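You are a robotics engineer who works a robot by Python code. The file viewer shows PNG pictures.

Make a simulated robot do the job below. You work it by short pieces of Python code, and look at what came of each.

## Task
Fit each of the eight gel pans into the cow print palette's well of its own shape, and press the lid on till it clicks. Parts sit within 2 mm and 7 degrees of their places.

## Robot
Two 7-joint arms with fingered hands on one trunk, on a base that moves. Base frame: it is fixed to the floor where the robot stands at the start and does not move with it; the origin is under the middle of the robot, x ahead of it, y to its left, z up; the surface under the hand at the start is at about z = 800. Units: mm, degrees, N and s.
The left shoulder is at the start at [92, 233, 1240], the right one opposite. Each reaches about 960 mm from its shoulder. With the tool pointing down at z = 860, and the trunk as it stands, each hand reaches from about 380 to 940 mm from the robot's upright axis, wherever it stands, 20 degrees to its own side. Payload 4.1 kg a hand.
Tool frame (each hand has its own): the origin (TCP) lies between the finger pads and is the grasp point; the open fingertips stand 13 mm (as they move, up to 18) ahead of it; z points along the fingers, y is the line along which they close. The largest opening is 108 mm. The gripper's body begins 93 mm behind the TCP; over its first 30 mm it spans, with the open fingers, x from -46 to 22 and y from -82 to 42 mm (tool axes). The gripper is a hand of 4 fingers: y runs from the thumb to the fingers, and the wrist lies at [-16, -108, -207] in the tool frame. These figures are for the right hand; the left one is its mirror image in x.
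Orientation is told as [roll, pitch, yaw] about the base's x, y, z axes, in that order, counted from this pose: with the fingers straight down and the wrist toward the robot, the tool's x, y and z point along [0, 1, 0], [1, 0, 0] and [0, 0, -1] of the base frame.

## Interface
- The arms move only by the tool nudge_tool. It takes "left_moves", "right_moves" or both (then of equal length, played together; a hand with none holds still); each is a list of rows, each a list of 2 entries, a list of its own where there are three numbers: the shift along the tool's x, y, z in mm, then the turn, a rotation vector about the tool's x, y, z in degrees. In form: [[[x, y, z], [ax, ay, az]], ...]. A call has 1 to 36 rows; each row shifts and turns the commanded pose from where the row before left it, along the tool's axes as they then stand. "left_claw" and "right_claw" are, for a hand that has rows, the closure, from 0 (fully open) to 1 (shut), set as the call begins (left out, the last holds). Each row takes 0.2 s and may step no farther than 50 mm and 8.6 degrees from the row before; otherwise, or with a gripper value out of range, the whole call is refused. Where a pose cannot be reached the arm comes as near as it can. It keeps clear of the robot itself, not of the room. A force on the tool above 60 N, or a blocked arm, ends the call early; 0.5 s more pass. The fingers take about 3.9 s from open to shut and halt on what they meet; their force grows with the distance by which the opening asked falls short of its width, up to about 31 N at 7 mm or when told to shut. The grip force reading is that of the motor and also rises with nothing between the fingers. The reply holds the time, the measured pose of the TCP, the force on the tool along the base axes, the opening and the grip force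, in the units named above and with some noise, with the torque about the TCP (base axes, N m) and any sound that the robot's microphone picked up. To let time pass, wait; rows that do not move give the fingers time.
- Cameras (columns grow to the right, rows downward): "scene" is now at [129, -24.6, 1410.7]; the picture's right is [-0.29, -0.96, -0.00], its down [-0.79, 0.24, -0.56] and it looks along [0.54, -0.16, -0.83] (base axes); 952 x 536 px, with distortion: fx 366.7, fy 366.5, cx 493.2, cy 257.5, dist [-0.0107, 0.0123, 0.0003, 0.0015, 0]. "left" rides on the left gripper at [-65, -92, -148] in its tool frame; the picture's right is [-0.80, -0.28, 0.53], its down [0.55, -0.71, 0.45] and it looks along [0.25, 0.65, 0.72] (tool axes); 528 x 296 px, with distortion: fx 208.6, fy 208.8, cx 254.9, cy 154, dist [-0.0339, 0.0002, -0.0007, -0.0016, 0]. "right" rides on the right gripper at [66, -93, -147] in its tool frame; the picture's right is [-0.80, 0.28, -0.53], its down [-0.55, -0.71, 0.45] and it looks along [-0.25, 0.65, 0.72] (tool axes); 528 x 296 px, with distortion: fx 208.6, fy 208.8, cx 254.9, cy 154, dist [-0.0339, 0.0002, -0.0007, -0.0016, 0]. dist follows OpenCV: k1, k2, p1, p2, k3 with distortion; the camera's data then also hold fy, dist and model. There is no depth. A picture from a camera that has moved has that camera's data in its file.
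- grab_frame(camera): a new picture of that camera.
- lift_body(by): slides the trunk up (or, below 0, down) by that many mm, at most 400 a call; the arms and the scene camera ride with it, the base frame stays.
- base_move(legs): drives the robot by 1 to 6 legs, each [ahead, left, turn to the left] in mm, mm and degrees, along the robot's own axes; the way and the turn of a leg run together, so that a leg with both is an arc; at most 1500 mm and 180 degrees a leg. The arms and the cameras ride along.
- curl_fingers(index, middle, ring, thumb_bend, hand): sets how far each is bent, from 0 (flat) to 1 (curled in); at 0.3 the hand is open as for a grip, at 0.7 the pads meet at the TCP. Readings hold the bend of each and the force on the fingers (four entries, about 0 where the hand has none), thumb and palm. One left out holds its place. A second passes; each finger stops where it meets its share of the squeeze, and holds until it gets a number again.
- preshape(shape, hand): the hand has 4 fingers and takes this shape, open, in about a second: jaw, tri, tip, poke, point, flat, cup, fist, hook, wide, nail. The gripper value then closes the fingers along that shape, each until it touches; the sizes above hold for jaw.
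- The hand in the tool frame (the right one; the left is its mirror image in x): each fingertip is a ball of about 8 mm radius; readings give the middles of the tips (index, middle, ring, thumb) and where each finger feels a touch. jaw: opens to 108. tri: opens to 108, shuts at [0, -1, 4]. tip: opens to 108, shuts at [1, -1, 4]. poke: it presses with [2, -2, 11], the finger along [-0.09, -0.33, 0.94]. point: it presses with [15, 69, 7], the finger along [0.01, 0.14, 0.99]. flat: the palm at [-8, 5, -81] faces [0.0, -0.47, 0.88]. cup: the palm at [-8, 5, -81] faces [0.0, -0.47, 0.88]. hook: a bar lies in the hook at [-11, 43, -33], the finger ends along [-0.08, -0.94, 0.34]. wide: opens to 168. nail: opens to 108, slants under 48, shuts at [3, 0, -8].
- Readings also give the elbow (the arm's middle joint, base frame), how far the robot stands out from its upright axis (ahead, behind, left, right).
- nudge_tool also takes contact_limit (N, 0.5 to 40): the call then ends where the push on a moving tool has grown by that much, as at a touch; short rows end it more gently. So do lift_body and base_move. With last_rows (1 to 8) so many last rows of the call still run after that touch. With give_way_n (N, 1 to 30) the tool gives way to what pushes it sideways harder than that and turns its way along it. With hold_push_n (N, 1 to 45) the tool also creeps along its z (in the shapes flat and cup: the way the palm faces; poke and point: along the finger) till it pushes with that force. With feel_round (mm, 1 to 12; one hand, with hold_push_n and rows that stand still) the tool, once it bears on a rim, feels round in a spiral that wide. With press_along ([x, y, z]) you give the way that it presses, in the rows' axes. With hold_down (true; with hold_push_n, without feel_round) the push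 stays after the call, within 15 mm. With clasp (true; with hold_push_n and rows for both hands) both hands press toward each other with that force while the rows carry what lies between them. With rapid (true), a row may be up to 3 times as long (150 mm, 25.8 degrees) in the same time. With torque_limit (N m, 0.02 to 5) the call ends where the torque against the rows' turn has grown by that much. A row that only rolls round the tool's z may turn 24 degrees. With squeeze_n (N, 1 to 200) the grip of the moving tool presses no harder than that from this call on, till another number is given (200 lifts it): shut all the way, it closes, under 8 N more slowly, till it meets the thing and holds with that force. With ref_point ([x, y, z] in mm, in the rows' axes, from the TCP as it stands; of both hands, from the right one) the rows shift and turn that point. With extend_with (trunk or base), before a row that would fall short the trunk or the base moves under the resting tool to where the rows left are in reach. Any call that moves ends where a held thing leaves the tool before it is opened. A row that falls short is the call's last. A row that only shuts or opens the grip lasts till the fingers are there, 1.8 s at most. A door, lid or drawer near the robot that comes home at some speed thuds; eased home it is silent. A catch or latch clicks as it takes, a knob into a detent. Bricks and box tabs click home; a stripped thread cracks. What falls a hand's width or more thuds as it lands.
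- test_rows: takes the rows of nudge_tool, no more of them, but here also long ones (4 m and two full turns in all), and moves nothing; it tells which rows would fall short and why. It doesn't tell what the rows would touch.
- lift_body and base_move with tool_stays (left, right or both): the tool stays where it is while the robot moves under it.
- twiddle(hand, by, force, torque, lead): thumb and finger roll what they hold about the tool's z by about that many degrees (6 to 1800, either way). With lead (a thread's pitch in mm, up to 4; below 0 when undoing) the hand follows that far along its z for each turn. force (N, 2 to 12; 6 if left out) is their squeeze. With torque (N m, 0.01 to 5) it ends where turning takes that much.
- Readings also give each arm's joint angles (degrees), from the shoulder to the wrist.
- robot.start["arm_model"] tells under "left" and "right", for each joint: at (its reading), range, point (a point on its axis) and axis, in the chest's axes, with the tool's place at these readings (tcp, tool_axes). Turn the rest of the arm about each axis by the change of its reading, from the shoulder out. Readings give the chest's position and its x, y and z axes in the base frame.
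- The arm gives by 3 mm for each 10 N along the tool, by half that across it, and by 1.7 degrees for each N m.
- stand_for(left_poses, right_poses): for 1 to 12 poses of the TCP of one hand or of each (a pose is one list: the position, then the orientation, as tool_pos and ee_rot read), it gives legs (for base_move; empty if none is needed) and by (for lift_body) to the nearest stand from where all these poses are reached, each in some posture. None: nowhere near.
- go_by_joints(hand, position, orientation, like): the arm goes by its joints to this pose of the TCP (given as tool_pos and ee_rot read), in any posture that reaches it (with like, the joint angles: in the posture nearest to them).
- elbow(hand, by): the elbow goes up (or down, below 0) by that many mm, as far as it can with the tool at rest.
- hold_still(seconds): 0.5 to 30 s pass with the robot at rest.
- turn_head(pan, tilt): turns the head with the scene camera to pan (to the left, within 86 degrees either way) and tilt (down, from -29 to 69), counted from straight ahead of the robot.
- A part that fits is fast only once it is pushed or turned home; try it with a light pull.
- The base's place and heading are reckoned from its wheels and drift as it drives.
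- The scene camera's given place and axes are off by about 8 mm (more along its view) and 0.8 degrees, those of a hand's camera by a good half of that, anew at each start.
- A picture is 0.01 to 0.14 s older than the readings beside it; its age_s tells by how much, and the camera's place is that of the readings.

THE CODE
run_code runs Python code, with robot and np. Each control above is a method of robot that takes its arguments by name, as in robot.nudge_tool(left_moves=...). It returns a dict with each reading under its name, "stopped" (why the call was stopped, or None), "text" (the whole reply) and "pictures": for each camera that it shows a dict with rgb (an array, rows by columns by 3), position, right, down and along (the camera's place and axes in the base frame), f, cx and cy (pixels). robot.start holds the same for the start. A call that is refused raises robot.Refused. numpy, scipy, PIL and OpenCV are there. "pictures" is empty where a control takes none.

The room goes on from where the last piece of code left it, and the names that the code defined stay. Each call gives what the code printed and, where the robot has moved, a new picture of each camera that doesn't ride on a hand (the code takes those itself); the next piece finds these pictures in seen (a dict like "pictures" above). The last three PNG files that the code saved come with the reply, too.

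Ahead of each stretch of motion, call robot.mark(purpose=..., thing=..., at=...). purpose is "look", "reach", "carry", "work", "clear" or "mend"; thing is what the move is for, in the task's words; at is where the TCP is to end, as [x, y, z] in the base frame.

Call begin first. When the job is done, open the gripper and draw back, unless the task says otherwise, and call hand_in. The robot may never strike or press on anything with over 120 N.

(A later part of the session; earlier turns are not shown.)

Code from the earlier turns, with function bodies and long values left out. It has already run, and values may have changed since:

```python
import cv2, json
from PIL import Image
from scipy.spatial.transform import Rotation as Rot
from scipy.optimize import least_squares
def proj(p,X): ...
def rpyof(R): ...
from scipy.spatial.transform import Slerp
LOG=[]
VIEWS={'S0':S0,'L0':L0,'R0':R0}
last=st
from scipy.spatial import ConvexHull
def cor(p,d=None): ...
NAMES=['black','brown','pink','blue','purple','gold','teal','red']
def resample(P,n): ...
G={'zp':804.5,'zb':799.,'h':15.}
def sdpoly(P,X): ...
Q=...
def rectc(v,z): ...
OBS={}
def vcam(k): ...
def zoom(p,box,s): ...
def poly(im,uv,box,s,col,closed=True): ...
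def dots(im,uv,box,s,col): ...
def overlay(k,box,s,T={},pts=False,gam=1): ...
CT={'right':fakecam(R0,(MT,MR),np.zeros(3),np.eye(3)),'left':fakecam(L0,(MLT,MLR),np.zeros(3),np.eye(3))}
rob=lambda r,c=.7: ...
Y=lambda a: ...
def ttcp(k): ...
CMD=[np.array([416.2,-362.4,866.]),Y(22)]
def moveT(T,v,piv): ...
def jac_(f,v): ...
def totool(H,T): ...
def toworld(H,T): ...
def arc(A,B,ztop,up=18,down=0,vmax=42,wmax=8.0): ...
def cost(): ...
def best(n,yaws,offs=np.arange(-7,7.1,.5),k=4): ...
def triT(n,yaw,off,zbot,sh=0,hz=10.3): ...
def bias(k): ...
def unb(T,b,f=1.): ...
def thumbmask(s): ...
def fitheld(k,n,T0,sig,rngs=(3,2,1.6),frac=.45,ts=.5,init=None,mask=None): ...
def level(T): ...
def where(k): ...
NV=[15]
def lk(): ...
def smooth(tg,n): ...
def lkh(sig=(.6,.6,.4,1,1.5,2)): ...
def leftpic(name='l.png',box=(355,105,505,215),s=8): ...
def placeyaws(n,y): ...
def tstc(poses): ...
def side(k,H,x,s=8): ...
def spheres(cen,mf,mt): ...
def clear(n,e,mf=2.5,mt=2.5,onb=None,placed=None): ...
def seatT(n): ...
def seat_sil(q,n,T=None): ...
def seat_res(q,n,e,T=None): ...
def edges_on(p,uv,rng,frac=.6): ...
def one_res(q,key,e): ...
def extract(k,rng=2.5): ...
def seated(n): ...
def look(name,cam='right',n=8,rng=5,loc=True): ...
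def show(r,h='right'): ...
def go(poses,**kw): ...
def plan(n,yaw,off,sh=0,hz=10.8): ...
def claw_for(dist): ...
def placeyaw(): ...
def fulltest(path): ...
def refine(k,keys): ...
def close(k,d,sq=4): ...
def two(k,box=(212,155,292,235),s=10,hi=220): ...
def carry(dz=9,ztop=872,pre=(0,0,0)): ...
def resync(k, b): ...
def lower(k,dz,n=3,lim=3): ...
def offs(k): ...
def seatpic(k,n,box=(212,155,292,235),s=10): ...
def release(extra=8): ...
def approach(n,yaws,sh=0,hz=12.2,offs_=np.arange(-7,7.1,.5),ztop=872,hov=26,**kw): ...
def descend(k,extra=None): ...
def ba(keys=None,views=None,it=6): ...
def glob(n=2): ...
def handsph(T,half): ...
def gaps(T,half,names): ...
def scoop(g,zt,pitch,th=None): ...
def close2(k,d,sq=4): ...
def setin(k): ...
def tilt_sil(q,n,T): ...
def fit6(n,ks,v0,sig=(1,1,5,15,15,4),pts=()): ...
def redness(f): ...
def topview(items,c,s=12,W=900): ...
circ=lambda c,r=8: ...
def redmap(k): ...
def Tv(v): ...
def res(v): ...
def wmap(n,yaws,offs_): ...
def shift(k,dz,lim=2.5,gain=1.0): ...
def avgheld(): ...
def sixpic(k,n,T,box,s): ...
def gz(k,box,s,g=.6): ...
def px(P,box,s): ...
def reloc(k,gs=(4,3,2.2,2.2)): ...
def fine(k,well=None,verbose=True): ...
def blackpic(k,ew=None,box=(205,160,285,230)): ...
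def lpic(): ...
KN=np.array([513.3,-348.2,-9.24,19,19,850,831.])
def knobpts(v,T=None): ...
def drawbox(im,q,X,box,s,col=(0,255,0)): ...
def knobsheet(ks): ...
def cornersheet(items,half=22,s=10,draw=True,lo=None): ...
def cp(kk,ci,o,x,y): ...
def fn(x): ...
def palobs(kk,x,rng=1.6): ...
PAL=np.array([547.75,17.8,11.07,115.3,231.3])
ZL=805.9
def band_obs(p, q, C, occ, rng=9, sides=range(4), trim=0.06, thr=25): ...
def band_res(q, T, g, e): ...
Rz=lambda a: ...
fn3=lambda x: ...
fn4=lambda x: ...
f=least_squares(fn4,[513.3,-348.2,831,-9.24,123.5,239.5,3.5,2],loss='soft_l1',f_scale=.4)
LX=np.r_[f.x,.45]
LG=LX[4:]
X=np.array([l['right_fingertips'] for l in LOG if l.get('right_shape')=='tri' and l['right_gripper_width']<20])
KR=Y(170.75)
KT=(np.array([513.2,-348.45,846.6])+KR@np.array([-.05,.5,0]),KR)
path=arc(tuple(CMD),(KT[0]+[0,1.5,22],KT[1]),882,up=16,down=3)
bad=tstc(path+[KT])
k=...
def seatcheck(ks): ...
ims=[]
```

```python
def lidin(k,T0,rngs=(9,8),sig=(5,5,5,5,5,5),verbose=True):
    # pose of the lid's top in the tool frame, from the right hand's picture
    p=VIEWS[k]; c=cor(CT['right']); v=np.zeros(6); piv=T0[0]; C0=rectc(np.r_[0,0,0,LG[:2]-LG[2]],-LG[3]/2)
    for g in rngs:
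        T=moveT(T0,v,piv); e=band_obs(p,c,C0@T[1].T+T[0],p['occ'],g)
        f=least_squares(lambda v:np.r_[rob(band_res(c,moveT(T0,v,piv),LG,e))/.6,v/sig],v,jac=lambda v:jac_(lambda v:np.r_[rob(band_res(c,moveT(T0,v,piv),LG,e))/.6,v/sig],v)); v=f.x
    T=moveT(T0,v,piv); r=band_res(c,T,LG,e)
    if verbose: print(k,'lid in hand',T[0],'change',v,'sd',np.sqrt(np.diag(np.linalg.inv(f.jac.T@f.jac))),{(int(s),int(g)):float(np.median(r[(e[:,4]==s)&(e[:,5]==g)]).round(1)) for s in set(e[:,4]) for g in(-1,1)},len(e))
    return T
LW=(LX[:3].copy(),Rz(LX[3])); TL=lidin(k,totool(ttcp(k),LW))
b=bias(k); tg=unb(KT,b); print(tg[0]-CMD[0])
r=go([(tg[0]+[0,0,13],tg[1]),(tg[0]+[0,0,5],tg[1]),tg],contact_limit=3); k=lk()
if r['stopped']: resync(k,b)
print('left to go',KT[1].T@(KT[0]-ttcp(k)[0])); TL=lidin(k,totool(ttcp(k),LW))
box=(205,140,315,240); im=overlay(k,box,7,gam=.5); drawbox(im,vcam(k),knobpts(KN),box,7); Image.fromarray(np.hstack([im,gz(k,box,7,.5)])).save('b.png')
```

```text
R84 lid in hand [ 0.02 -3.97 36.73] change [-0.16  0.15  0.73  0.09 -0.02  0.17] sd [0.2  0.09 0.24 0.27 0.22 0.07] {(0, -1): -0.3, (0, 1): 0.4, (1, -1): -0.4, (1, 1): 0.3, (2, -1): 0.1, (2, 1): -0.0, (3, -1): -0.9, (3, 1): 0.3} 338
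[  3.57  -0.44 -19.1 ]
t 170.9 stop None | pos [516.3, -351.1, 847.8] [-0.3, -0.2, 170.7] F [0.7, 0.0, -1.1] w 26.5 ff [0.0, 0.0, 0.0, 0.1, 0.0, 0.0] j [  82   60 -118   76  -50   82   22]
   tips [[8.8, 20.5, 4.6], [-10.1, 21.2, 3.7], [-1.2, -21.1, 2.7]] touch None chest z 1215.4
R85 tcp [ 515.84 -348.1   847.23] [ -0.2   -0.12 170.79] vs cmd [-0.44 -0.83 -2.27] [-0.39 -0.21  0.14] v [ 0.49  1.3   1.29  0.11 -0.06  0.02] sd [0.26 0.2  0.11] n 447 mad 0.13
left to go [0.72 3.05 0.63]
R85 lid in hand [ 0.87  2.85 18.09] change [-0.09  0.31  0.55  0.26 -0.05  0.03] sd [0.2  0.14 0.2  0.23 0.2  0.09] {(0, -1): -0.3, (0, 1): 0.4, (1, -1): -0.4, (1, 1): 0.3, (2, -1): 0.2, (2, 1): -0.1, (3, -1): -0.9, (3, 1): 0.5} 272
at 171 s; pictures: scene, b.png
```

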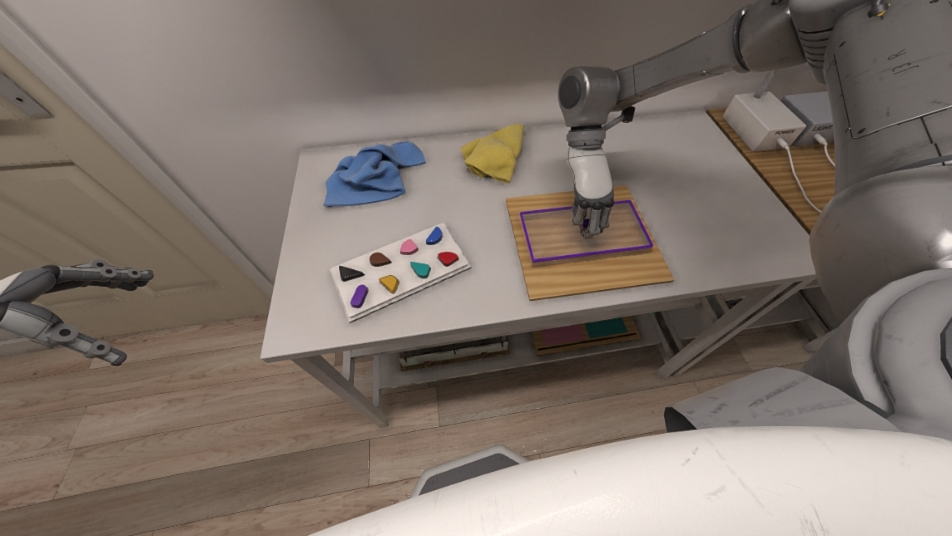

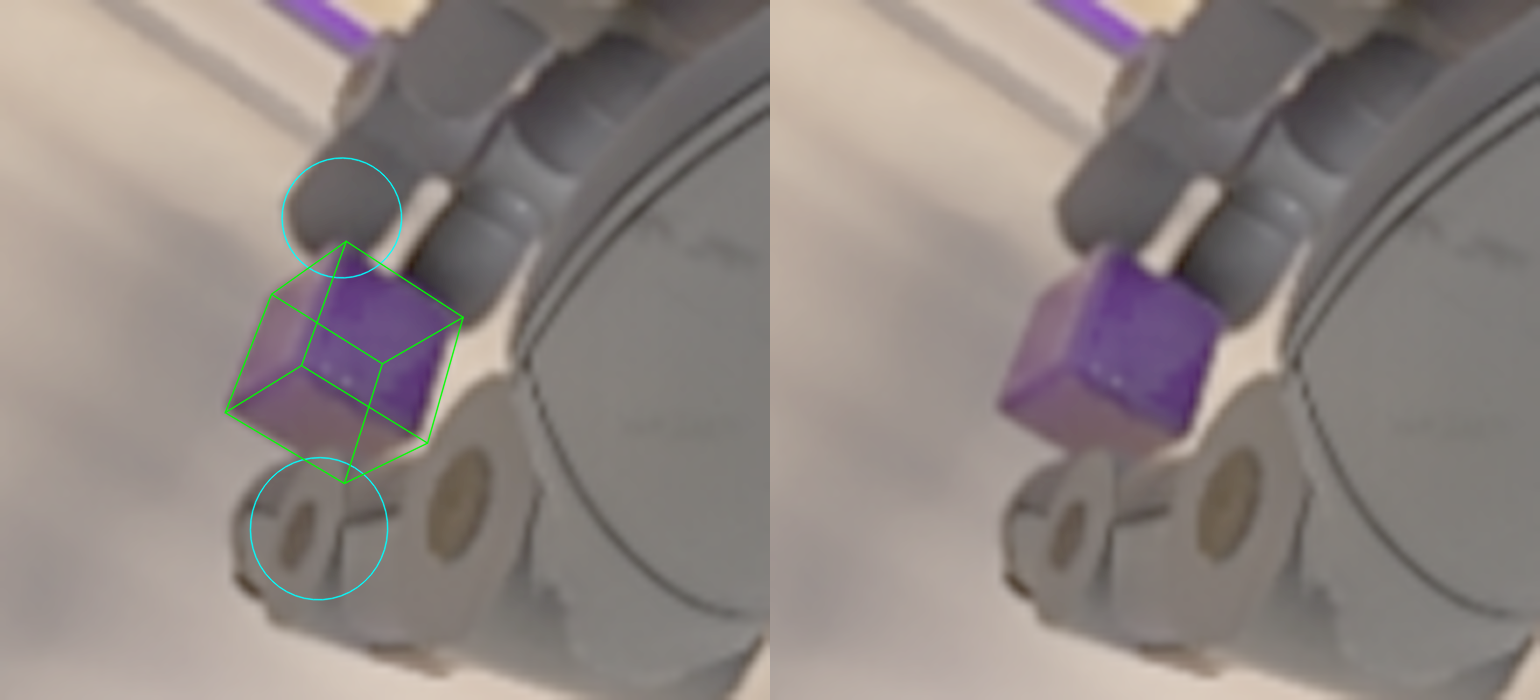

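```python
def knobpic(k,T):
    box=(205,140,315,240); im=gz(k,box,7,.5); X=knobpts(np.array([0,0,0,18.3,18.3,19.3,1.3]))@T[1].T+T[0]; drawbox(im,cor(CT['right']),X,box,7); Image.fromarray(np.hstack([im,gz(k,box,7,.5)])).save('b.png')
r=go([(CMD[0]+CMD[1]@np.array([.8,2.9,1.1]),CMD[1])]); k=lk(); TL=lidin(k,totool(ttcp(k),LW))
if abs(TL[0][0])<.7 and abs(TL[0][1]+.5)<1.4 and last['right_wrist_force'][2]<1.5:
    r=go([tuple(CMD)]*4,right_claw=1,squeeze_n=7); k=lk(); TL=lidin(k,TL)
knobpic(k,TL)
```

```text
t 171.5 stop None | pos [513.0, -351.0, 846.1] [-0.3, -0.1, 170.7] F [0.5, -0.4, -1.3] w 26.5 ff [0.1, 0.1, 0.1, 0.0, 0.0, 0.0] j [  82   61 -118   76  -50   81   22]
   tips [[8.8, 20.5, 4.6], [-10.1, 21.2, 3.7], [-1.2, -21.1, 2.7]] touch None chest z 1215.4
R86 tcp [ 512.66 -348.89  846.23] [ -0.22  -0.08 170.79] vs cmd [-0.63 -1.3  -2.18] [-0.42 -0.17  0.13] v [ 0.52  1.97  1.68  0.06 -0.13 -0.02] sd [0.26 0.2  0.11] n 434 mad 0.13
R86 lid in hand [-0.5  -0.09 16.96] change [-0.18  0.38  0.43  0.46  0.04 -0.02] sd [0.2  0.11 0.21 0.23 0.19 0.08] {(0, -1): -0.3, (0, 1): 0.3, (1, -1): -0.4, (1, 1): 0.3, (2, -1): 0.2, (2, 1): -0.1, (3, -1): -0.6, (3, 1): 0.5} 296
t 173.6 stop None | pos [513.2, -350.9, 845.8] [-0.3, -0.2, 170.7] F [-0.28, 0.22, 0.01] w 18.1 ff [2.5, 3.8, 0.0, 0.0, 6.1, 0.0] j [  82   61 -118   76  -50   81   22]
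   tips [[9.8, 16.7, 4.8], [-8.9, 16.0, 3.5], [-0.6, -15.9, 3.4]] touch [[8.9, 10.1, 4.3], [-9.5, 9.2, 4.1], None, [0.1, -9.6, 3.3]] chest z 1215.4
R87 tcp [ 512.82 -348.66  845.99] [ -0.21  -0.12 170.81] vs cmd [-0.47 -1.08 -2.42] [-0.41 -0.21  0.16] v [ 0.72  2.    1.66  0.06 -0.17 -0.03] sd [0.26 0.21 0.12] n 433 mad 0.13
R87 lid in hand [-0.13 -0.37 16.81] change [ 0.37 -0.29 -0.15 -0.24 -0.14  0.33] sd [0.2  0.14 0.21 0.24 0.19 0.1 ] {(0, -1): -0.3, (0, 1): 0.4, (1, -1): -0.4, (1, 1): 0.3, (2, -1): 0.2, (2, 1): -0.1, (3, -1): -0.9, (3, 1): 0.4} 268
at 174 s; pictures: scene, b.png
```

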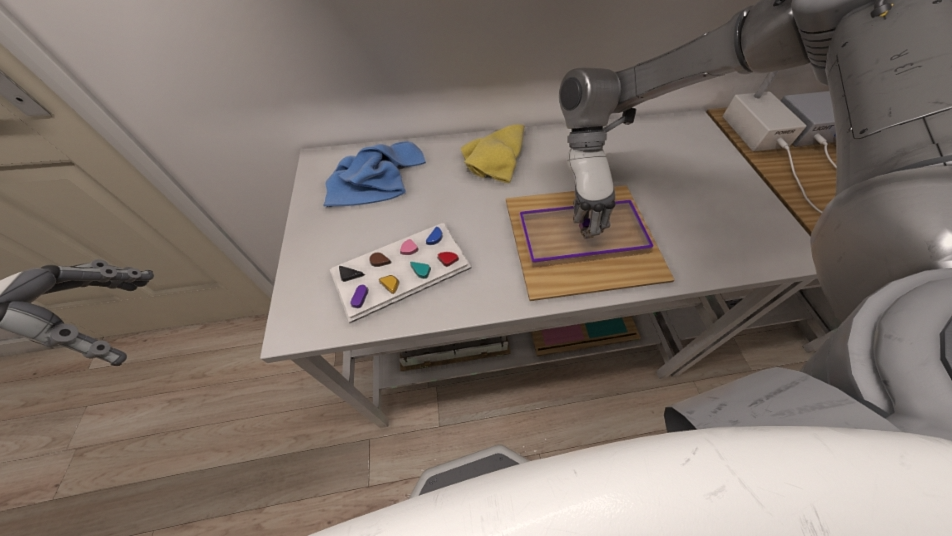

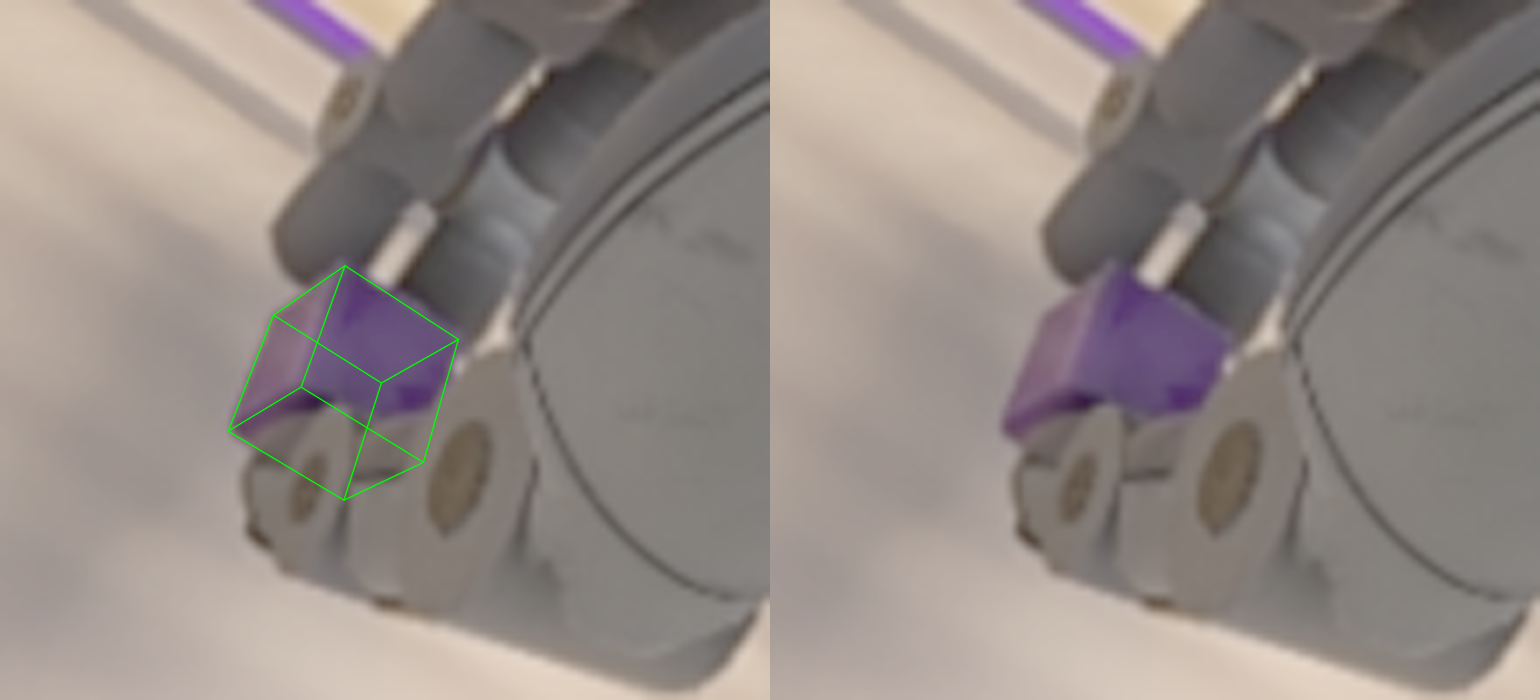

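```python
TL0=TL; TLw=totool(ttcp(k),LW); LIDHOME=False
robot.mark(purpose='carry',thing='lid',at=[PAL[0],PAL[1],845.])
p0=CMD[0].copy(); r=go([(p0+[0,0,z],CMD[1]) for z in(3,9,17,22)]); 
k=f'R{NV[0]}'; NV[0]+=1; look(k,loc=False); TL=lidin(k,TL0,rngs=(12,9,8)); knobpic(k,TL); Image.fromarray(zoom(VIEWS[k],(0,0,528,296),2)).save('r.png')
```

```text
t 174.9 stop None | pos [512.3, -352.3, 868.4] [-0.3, -0.1, 170.7] F [0.1, 0.3, -1.4] w 16.1 ff [2.5, 3.7, 0.1, 0.1, 6.2, 0.0] j [  84   62 -118   78  -50   83   23]
   tips [[9.8, 16.1, 3.9], [-8.9, 16.0, 3.5], [-0.6, -15.9, 3.4]] touch [[8.7, 11.3, 4.5], [-9.4, 10.2, 4.3], None, [0.6, -9.6, 3.0]] chest z 1215.4
R88 lid in hand [-0.27 -0.69 17.1 ] change [-0.13 -0.31  0.29 -0.47  0.75  1.08] sd [0.2  0.11 0.21 0.23 0.19 0.08] {(0, -1): -0.2, (0, 1): 0.2, (1, -1): -0.5, (1, 1): 0.3, (2, -1): 0.2, (2, 1): 0.1, (3, -1): -1.2, (3, 1): 0.3} 334
at 175 s; pictures: scene, b.png, r.png
```

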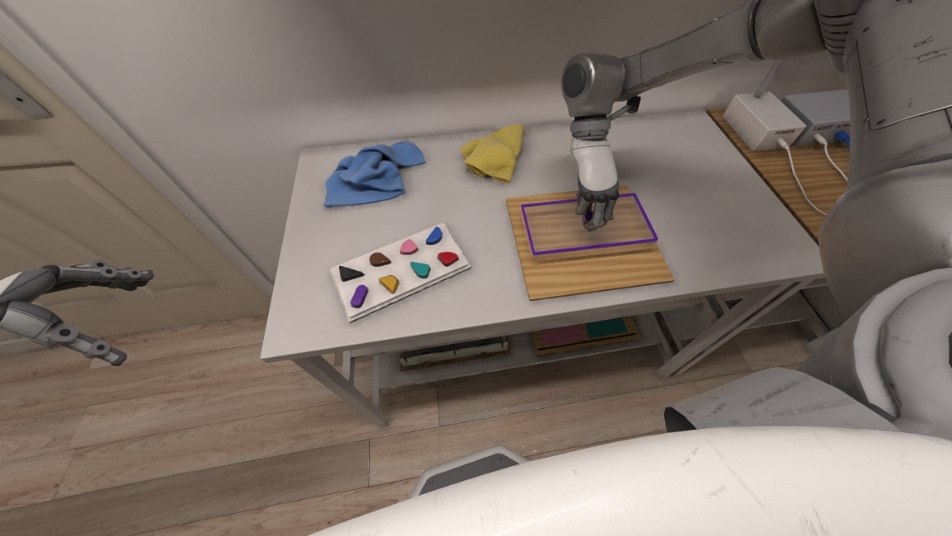

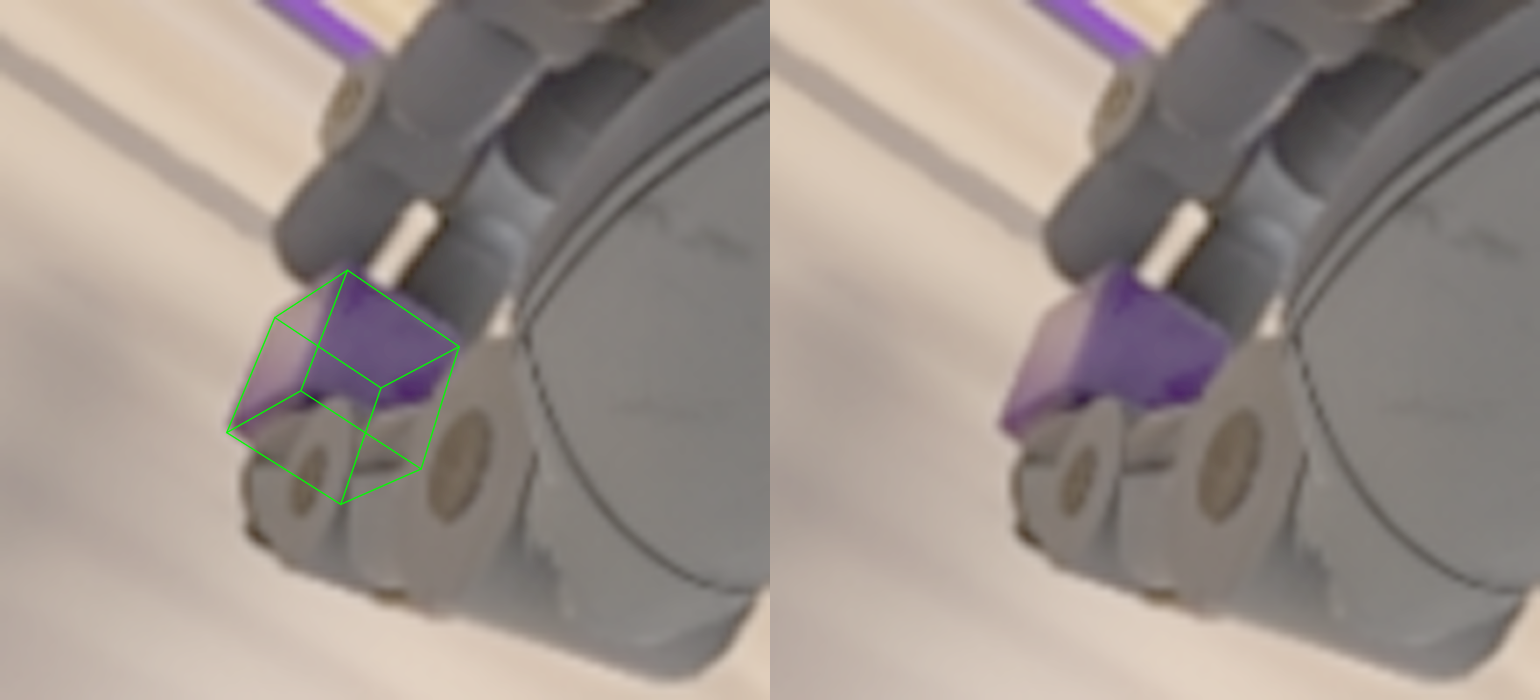

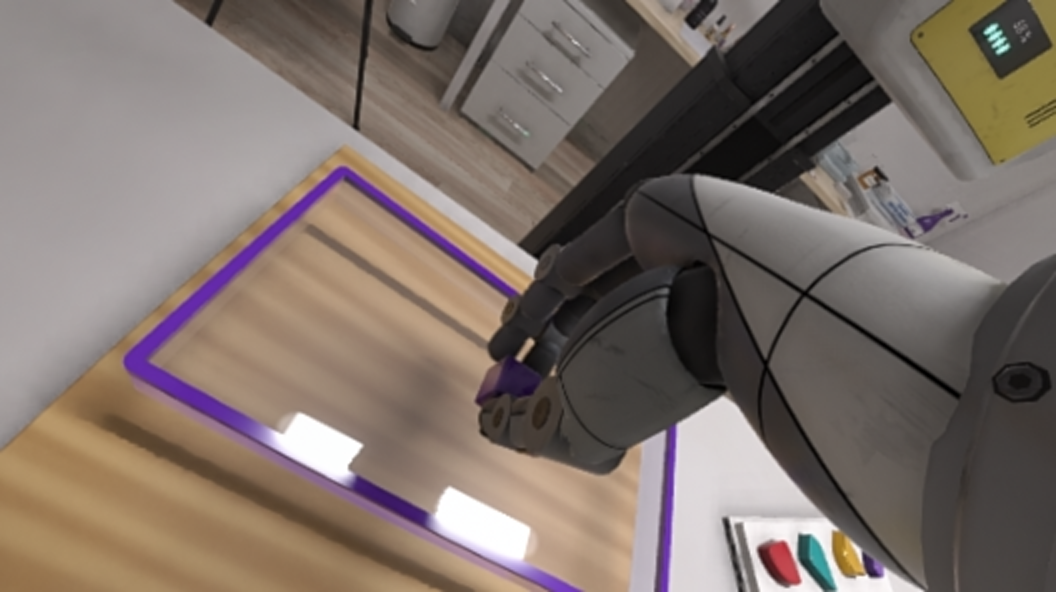

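```python
LH=LX[2]-G['zb']-.45   # model top above the skirt's bottom, as this camera measures it
def lidT(zbot):
    R=Rz(PAL[2])@TL[1].T; return np.array([PAL[0],PAL[1],zbot+LH])-R@TL[0],R
def lidwhere(k):
    W=toworld(ttcp(k),TL); e=Rot.from_matrix(Rz(PAL[2]).T@W[1]).as_euler('xyz',degrees=True); B=W[0]-W[1][:,2]*LH
    C=rectc(np.r_[0,0,0,LG[:2]],-LH)@W[1].T+W[0]; D=(C-rectc(np.r_[PAL[:3],LG[:2]],G['zp']))@Rz(PAL[2])
    print(k,'skirt centre off (base x,y)',B[:2]-PAL[:2],'above plate',round(B[2]-G['zp'],2),'turn',e,'corners',D.round(1).tolist()); return W
def lkl(show_=True):
    global TL
    k=f'R{NV[0]}'; NV[0]+=1; p=look(k,loc=False); TL=lidin(k,TL,rngs=(11,9,8)); p['occ0']=p['occ'].copy(); c=cor(CT['right'])
    C=resample(rectc(np.r_[0,0,0,LG[:2]-LG[2]],-1),400)@TL[1].T+TL[0]; ok=((C-c['position'])@c['along'])/np.linalg.norm(C-c['position'],axis=1)>.4; m=np.zeros_like(p['occ'])
    for X,u in zip(C[ok],proj(c,C[ok])): cv2.circle(m,(int(u[0]),int(u[1])),int(4+3*c['f']/((X-c['position'])@c['along'])),1,-1)
    u=proj(c,knobpts(np.array([0,0,0,25,25,22,0]))@TL[1].T+TL[0]); cv2.fillConvexPoly(m,u[ConvexHull(u).vertices].astype(np.int32),1); p['occ']=p['occ']|m; p['pal']=False
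    for g in(9,6,4,2.2): extract(k,g); ba(['v_'+k],[k],7)
    keep={a:Q[a].copy() for a in Q if a[:2]=='s_'}; fine(k); print('vs cmd',ttcp(k)[0]-CMD[0]); lidwhere(k)
    box=(40,60,400,296); im=gz(k,box,4,.8); q=vcam(k)
    for n in NAMES:
        u=seat_sil(q,n)
        if u is not None: poly(im,u,box,4,(0,255,0))
    dots(im,proj(q,resample(rectc(PAL,G['zp']),150)).clip(-999,2000),box,4,(0,200,0)); dots(im,proj(q,resample(rectc(PAL+[0,0,0,8.3,8.3],ZL),150)).clip(-999,2000),box,4,(255,0,0)); Image.fromarray(im).save('r.png'); return k
tg=lidT(833); tg=(tg[0]+[-3.3,0,-.5],tg[1]); print(tg[0],rpyof(tg[1])); path=arc(tuple(CMD),tg,884,up=0,down=3,vmax=30,wmax=3); bad=tstc(path+[(tg[0]-[0,0,35],tg[1])]); print(len(path),bad)
if not bad:
    r=go(path); k=lkl(); leftpic(box=(350,85,520,215),s=7)
```

```text
[543.84  17.12 871.39] [  -0.88    0.18 -167.51]
16 None
t 178.6 stop None | pos [542.4, 14.4, 873.4] [-1.1, 0.1, -167.7] F [-0.2, 1.0, -2.1] w 16.7 ff [2.5, 3.6, 0.0, 0.1, 6.2, 0.0] j [  92   18 -111   58  -43   89   32]
   tips [[9.8, 16.1, 3.9], [-8.9, 16.0, 3.5], [-0.6, -15.9, 3.4]] touch [[7.6, 11.1, 4.4], [-8.8, 9.9, 3.1], None, [0.1, -9.7, 3.2]] chest z 1207.9
R89 lid in hand [-0.63 -0.37 16.57] change [-0.37  0.32 -0.53  1.    0.11 -0.53] sd [0.2  0.11 0.22 0.22 0.19 0.07] {(0, -1): -0.4, (0, 1): 0.2, (1, -1): -0.3, (1, 1): 0.2, (2, -1): 0.3, (2, 1): -0.1, (3, -1): -0.3, (3, 1): 0.3} 336
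R89 fine [544.65  15.37 871.99] [  -1.32    0.18 -167.83] v [-2.98  0.69 -0.43 -0.18  0.24  0.04  0.29] cost 45.9 300 {'brown': array([-0.1, -0.8,  0.3]), 'pink': array([ 0. , -1. ,  0.2]), 'blue': array([-0.1,  0.3, -0.3]), 'teal': array([ 0.7, -0.1, -0.1]), 'red': array([-0. ,  0.7,  0.8]), 'black': array([ 0.2, -0.5, -0.3])} None
vs cmd [ 0.81 -1.75  0.6 ]
R89 skirt centre off (base x,y) [-2.56 -1.14] above plate 19.84 turn [ 0.35 -1.    0.18] corners [[-3.1, -0.4, 21.7], [-3.1, -0.8, 19.5], [-2.3, -0.8, 18.0], [-2.3, -0.4, 20.2]]
at 179 s; pictures: scene, r.png, l.png
```

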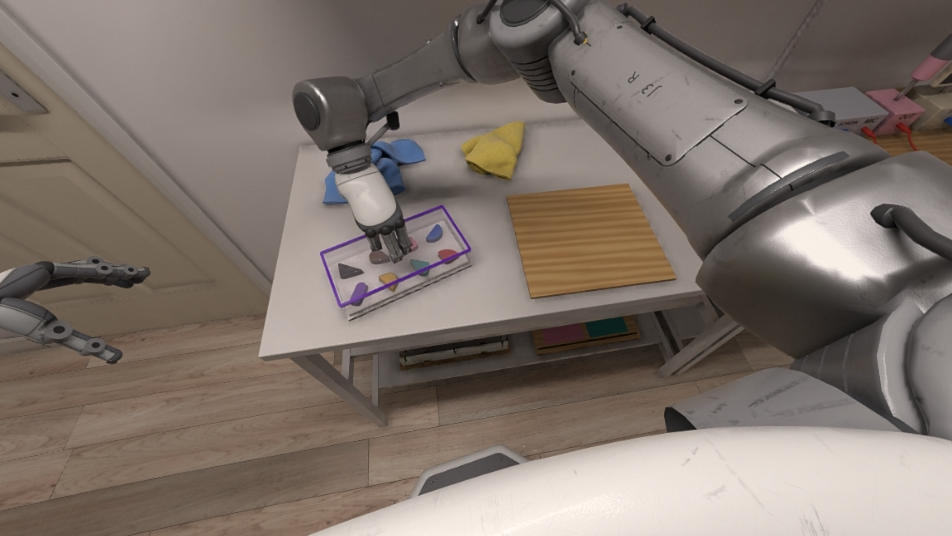

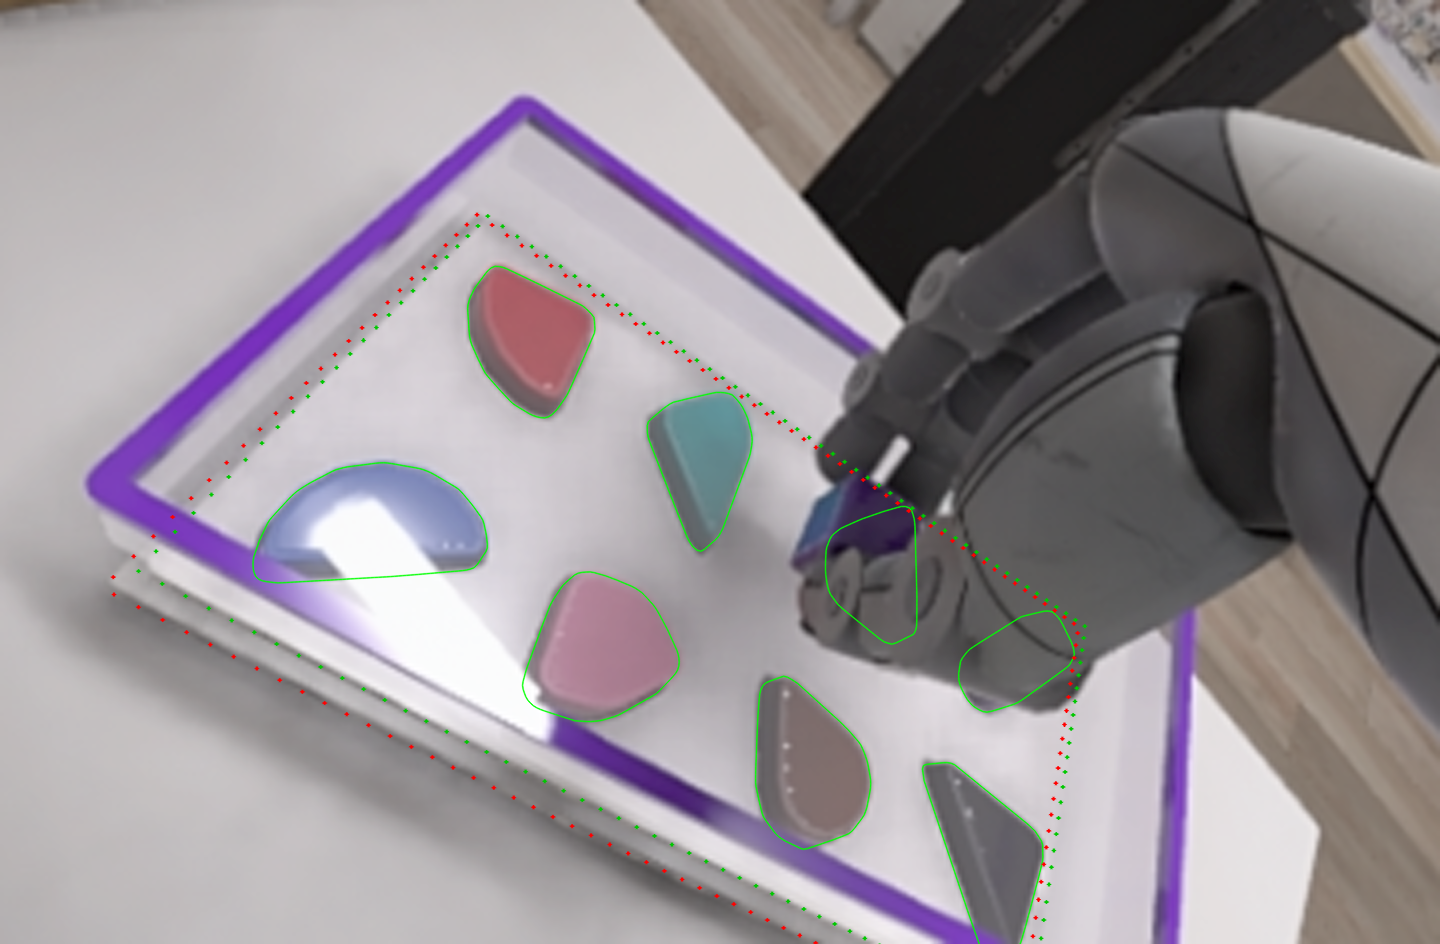

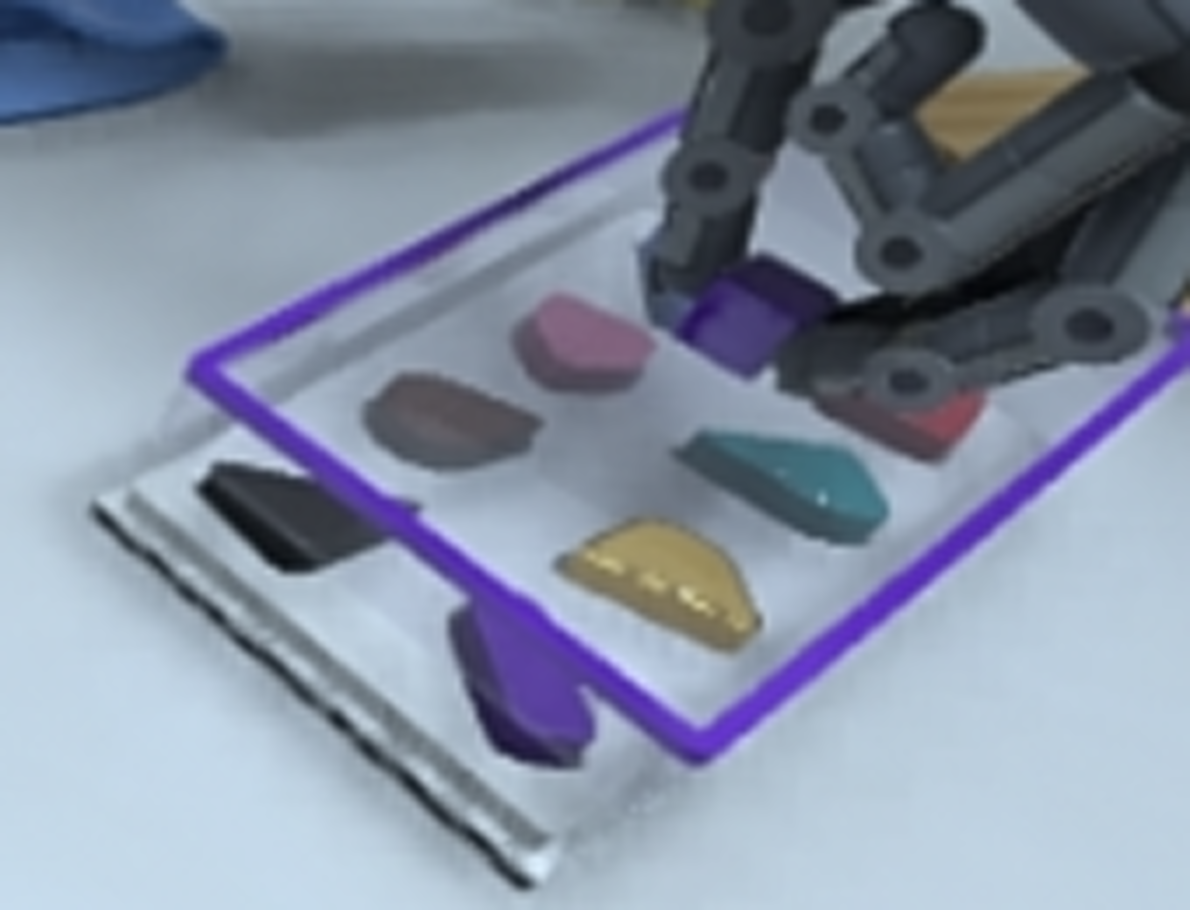

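```python
def sideviews(k):
    W=toworld(ttcp(k),TL); ks=[]; t,R=ttcp(k)
    for cam,ref in(('left','L84'),('scene','S84')):
        kk=cam[0].upper()+k[1:]; p=look(kk,cam,n=12,loc=False); Q['v_'+kk]=Q['v_'+ref].copy(); q=vcam(kk); p['pal']=False
        H=np.array([[x,y,z] for x in(-38,22) for y,z in((-32,14),(40,14),(62,-40),(50,-140),(-75,-140),(-48,-25))])@R.T+t; u=proj(q,H); m=np.zeros_like(p['occ']); cv2.fillConvexPoly(m,u[ConvexHull(u).vertices].astype(np.int32),1); p['occ0']=p['occ']|m
        cv2.polylines(m,[proj(q,resample(rectc(np.r_[0,0,0,LG[:2]-LG[2]],-1),60)@W[1].T+W[0]).astype(np.int32)],True,1,9); p['occ']=p['occ']|m
        for g in(4,3,2): extract(kk,g); ba(['v_'+kk],[kk],7)
        ks.append(kk)
    return ks
def lidjoint(k,ks,W0=None,verbose=True):
    W=W0 or toworld(ttcp(k),TL); C0=rectc(np.r_[0,0,0,LG[:2]-LG[2]],-LG[3]/2); out={}
    E={kk:band_obs(VIEWS[kk],vcam(kk),C0@W[1].T+W[0],VIEWS[kk]['occ0'],9 if kk[0]=='R' else 6) for kk in [k]+ks}
    for use in([[k],ks] if verbose else [])+[[k]+ks]:
        fn=lambda v:np.r_[np.concatenate([rob(band_res(vcam(kk),moveT(W,v[:6],W[0]),LG+[0,0,0,0,v[6+i]],E[kk]))/.6 for i,kk in enumerate(use)]),v/5]
        f=least_squares(fn,np.zeros(6+len(use)),jac=lambda v:jac_(fn,v)); T=moveT(W,f.x[:6],W[0]); B=T[0]-T[1][:,2]*LH
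        print(use,'off',B[:2]-PAL[:2],'above plate',round(B[2]-G['zp'],2),'turn',Rot.from_matrix(Rz(PAL[2]).T@T[1]).as_euler('xyz',degrees=True),'eb',f.x[6:],'mad',np.median(np.abs(f.fun)).round(2))
    return T
ks=sideviews(k); print([Q['v_'+a] for a in ks],Q['v_L84'],Q['v_S84']); WJ=lidjoint(k,ks)
```

```text
[array([ 1.25, -4.93,  3.16,  0.1 ,  0.02,  0.03]), array([-0.51,  0.17,  1.59, -0.01,  0.15,  0.07])] [ 0.64 -6.23  1.51 -0.03 -0.06  0.13] [-2.39  0.25  1.62 -0.01  0.29 -0.02]
['R89'] off [-2.72 -1.28] above plate 19.57 turn [ 0.52 -0.79  0.11] eb [0.15] mad 0.35
['L89', 'S89'] off [-0.98 -2.01] above plate 19.77 turn [0.8  0.65 0.35] eb [-0.06 -0.07] mad 0.37
['R89', 'L89', 'S89'] off [-1.75 -1.31] above plate 20.36 turn [ 0.59 -0.11 -0.01] eb [ 0.01 -0.   -0.06] mad 0.82
at 179 s; pictures: none, as the robot has not moved
```

```python
def sidepic(k,ks,W):
    ims=[]
    for kk,box,s in((ks[0],(355,85,528,220),8),(ks[1],(310,195,483,330),8)):
        im=gz(kk,box,s,1); q=vcam(kk)
        for n in NAMES: poly(im,seat_sil(q,n),box,s,(0,255,0))
        dots(im,proj(q,resample(rectc(PAL,G['zp']),120)),box,s,(0,200,0)); dots(im,proj(q,resample(rectc(PAL+[0,0,0,8.3,8.3],ZL),120)),box,s,(255,0,0))
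        poly(im,proj(q,resample(rectc(np.r_[0,0,0,LG[:2]-LG[2]],-LG[3]/2),400)@W[1].T+W[0]),box,s,(255,255,0))
        for a,(e,_) in OBS[kk].items(): dots(im,e[:,:2],box,s,(0,255,255))
        ims.append(im)
    Image.fromarray(ims[0]).save('l.png'); Image.fromarray(ims[1]).save('a.png')
sidepic(k,ks,toworld(ttcp(k),TL))
```

```text
at 179 s; pictures: l.png, a.png
```

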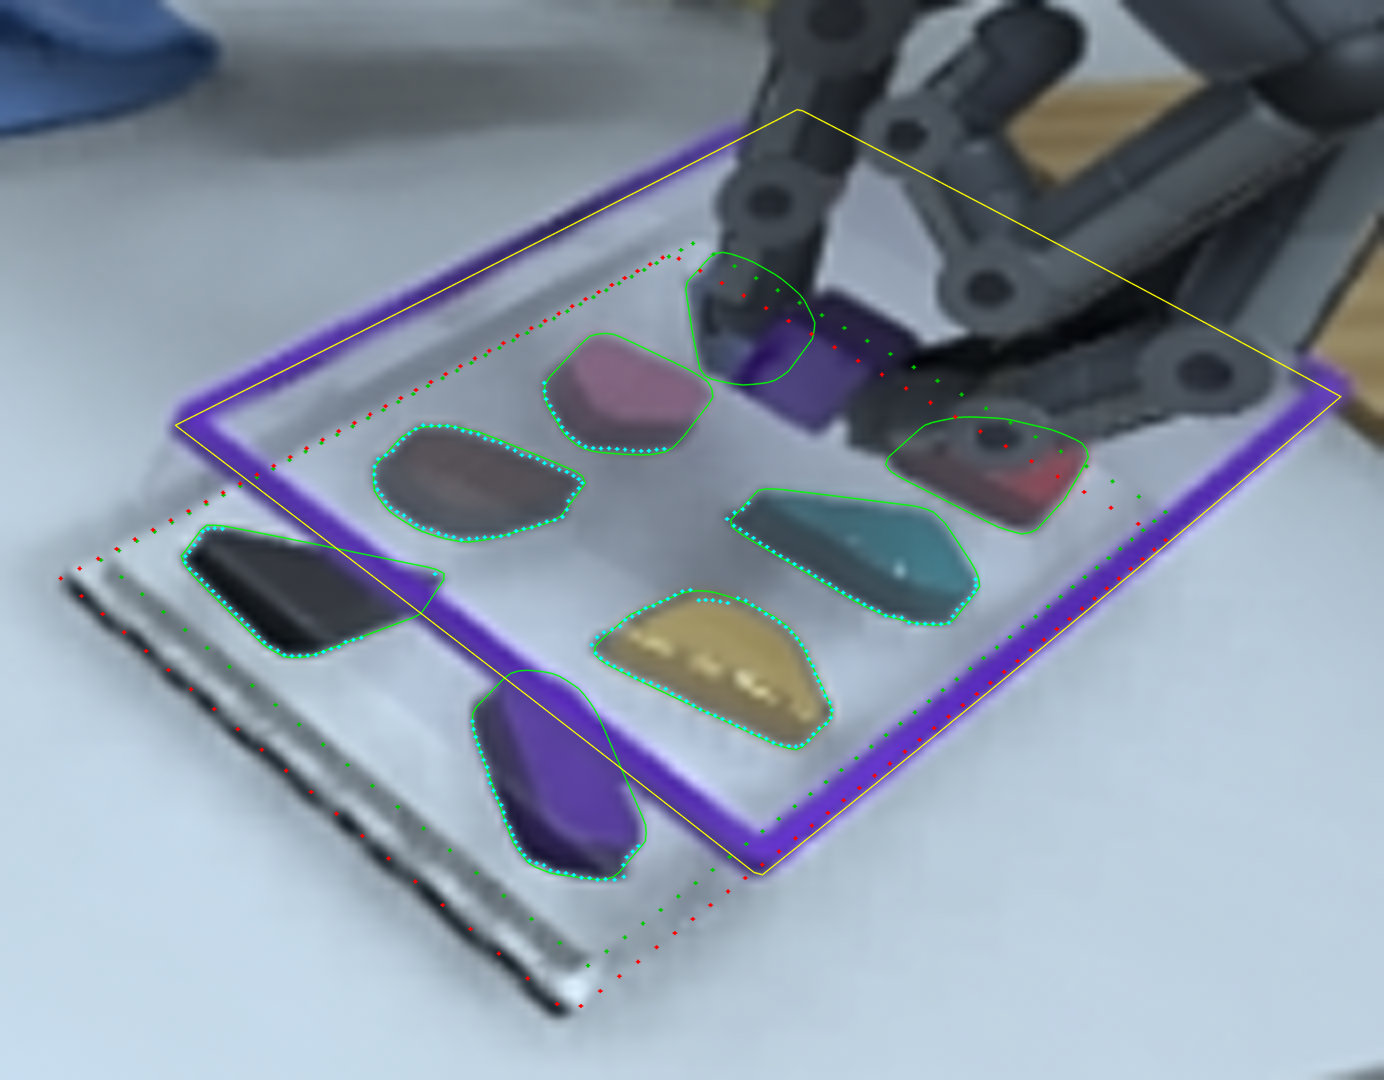

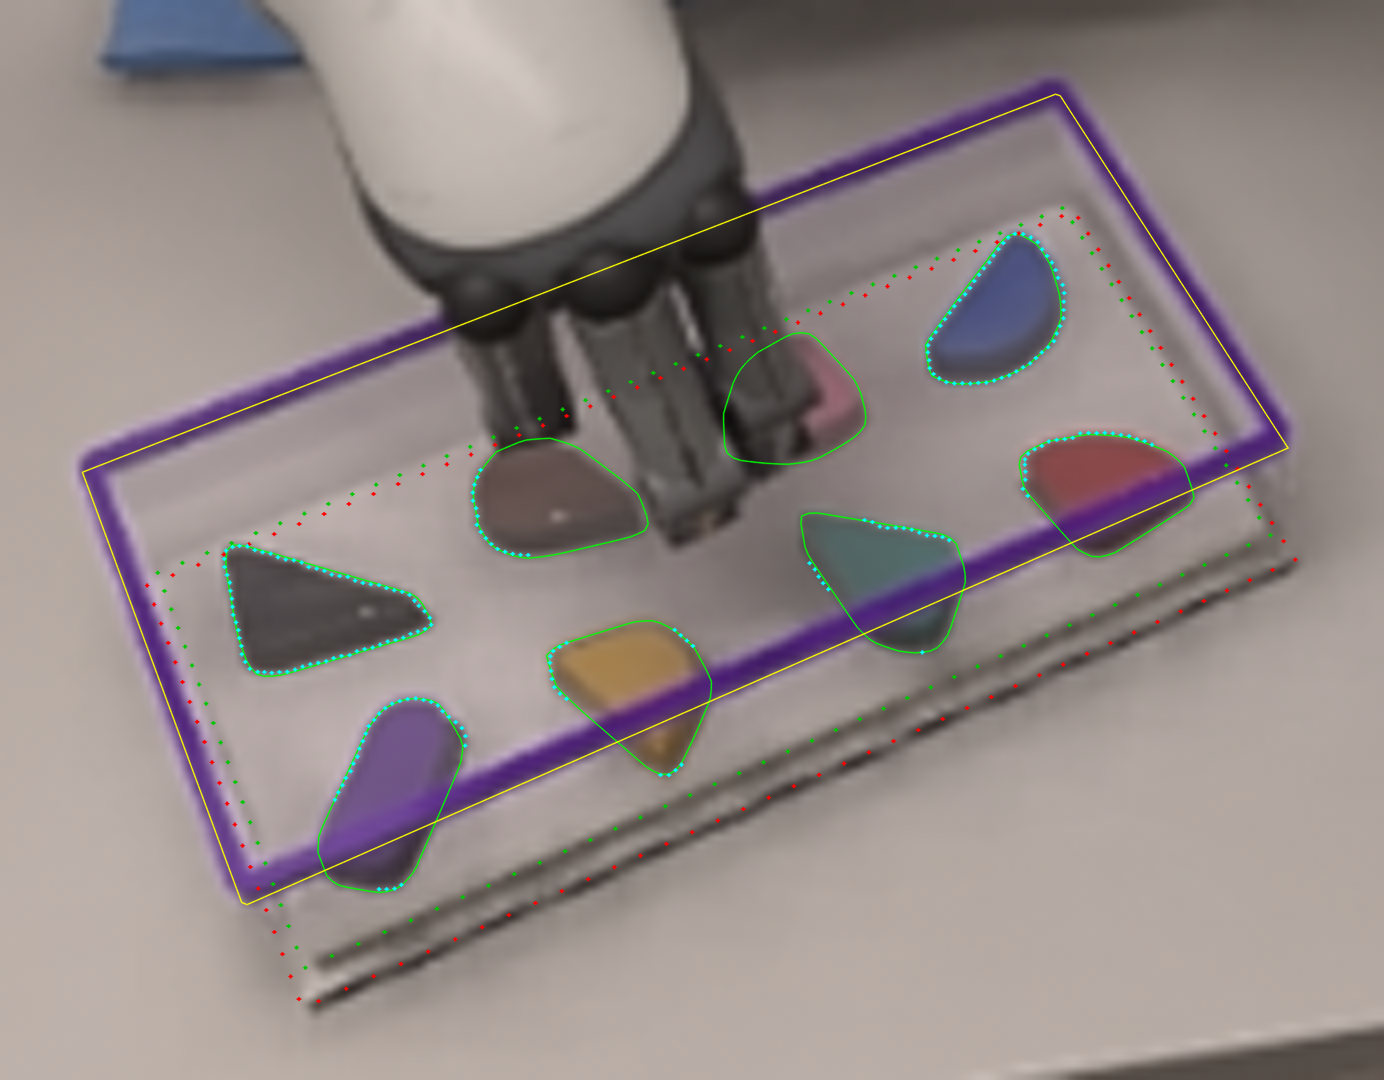

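```python
def blend(A,B,w): return (A[0]*(1-w)+B[0]*w,Slerp([0,1],Rot.from_matrix([A[1],B[1]]))(w).as_matrix())
TLr=TL; TL=blend(TL,totool(ttcp(k),WJ),.4); lidwhere(k); b=bias(k); tg=unb(lidT(G['zp']+2.5),b); print(tg[0]-CMD[0],rpyof(tg[1]))
A=tuple(CMD); ps=[]
for w,u in((.6,.15),(1,.4),(1,.7),(1,1)):
    m=blend(A,tg,w); ps.append((np.r_[m[0][:2],A[0][2]+(tg[0][2]-A[0][2])*u],m[1]))
r=go(ps,contact_limit=3); k=lkl()
if r['stopped']: resync(k,b)
ks=sideviews(k); WJ=lidjoint(k,ks); sidepic(k,ks,toworld(ttcp(k),TL))
```

```text
R89 skirt centre off (base x,y) [-2.24 -1.21] above plate 20.05 turn [ 0.45 -0.64  0.1 ] corners [[-2.7, -0.7, 21.7], [-2.7, -0.9, 20.3], [-2.2, -0.9, 18.4], [-2.2, -0.6, 19.8]]
[  2.6    1.59 -17.53] [  -0.44   -0.47 -167.62]
t 179.9 stop None | pos [543.8, 15.4, 856.4] [-0.7, -0.2, -167.6] F [0.0, 0.8, -1.1] w 16.9 ff [2.4, 3.4, 0.0, 0.0, 5.8, 0.0] j [  90   16 -112   55  -44   89   31]
   tips [[9.8, 16.1, 3.9], [-8.9, 16.0, 3.5], [-0.6, -15.9, 3.4]] touch [[8.3, 9.9, 3.6], [-9.3, 10.2, 4.3], None, [-0.2, -9.9, 2.7]] chest z 1207.9
R90 lid in hand [-0.31 -0.4  16.64] change [ 0.16  0.4   0.28  0.49 -0.06  0.11] sd [0.2  0.11 0.21 0.22 0.19 0.07] {(0, -1): -0.5, (0, 1): 0.1, (1, -1): -0.3, (1, 1): 0.2, (2, -1): 0.3, (2, 1): -0.3, (3, -1): -0.3, (3, 1): 0.2} 342
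R90 fine [547.29  16.33 853.94] [  -0.85   -0.24 -167.69] v [-3.29  2.46 -0.26  0.01  0.22 -0.    0.25] cost 50.5 328 {'brown': array([-0.3, -0.9,  0.5]), 'pink': array([ 0.1, -0.9,  0.4]), 'blue': array([-0. ,  0.7, -0.7]), 'teal': array([ 0.5, -0.2,  0.3]), 'red': array([0.1, 0.7, 1.4]), 'black': array([ 0. , -0.7, -0.3])} None
vs cmd [ 0.85 -2.38  0.08]
R90 skirt centre off (base x,y) [ 0.01 -0.79] above plate 1.7 turn [ 0.04 -0.72  0.13] corners [[-0.4, -0.6, 2.6], [-0.4, -0.9, 1.0], [0.1, -0.9, 0.8], [0.1, -0.6, 2.4]]
['R90'] off [-0.09 -0.89] above plate 1.54 turn [ 0.14 -0.6   0.09] eb [0.1] mad 0.41
['L90', 'S90'] off [ 2.28 -1.58] above plate 2.26 turn [0.53 0.5  0.41] eb [-0.22 -0.07] mad 0.31
['R90', 'L90', 'S90'] off [ 1.31 -0.71] above plate 2.91 turn [ 0.11 -0.37 -0.11] eb [-0.02 -0.2  -0.09] mad 0.91
at 180 s; pictures: scene, r.png, l.png, a.png
```

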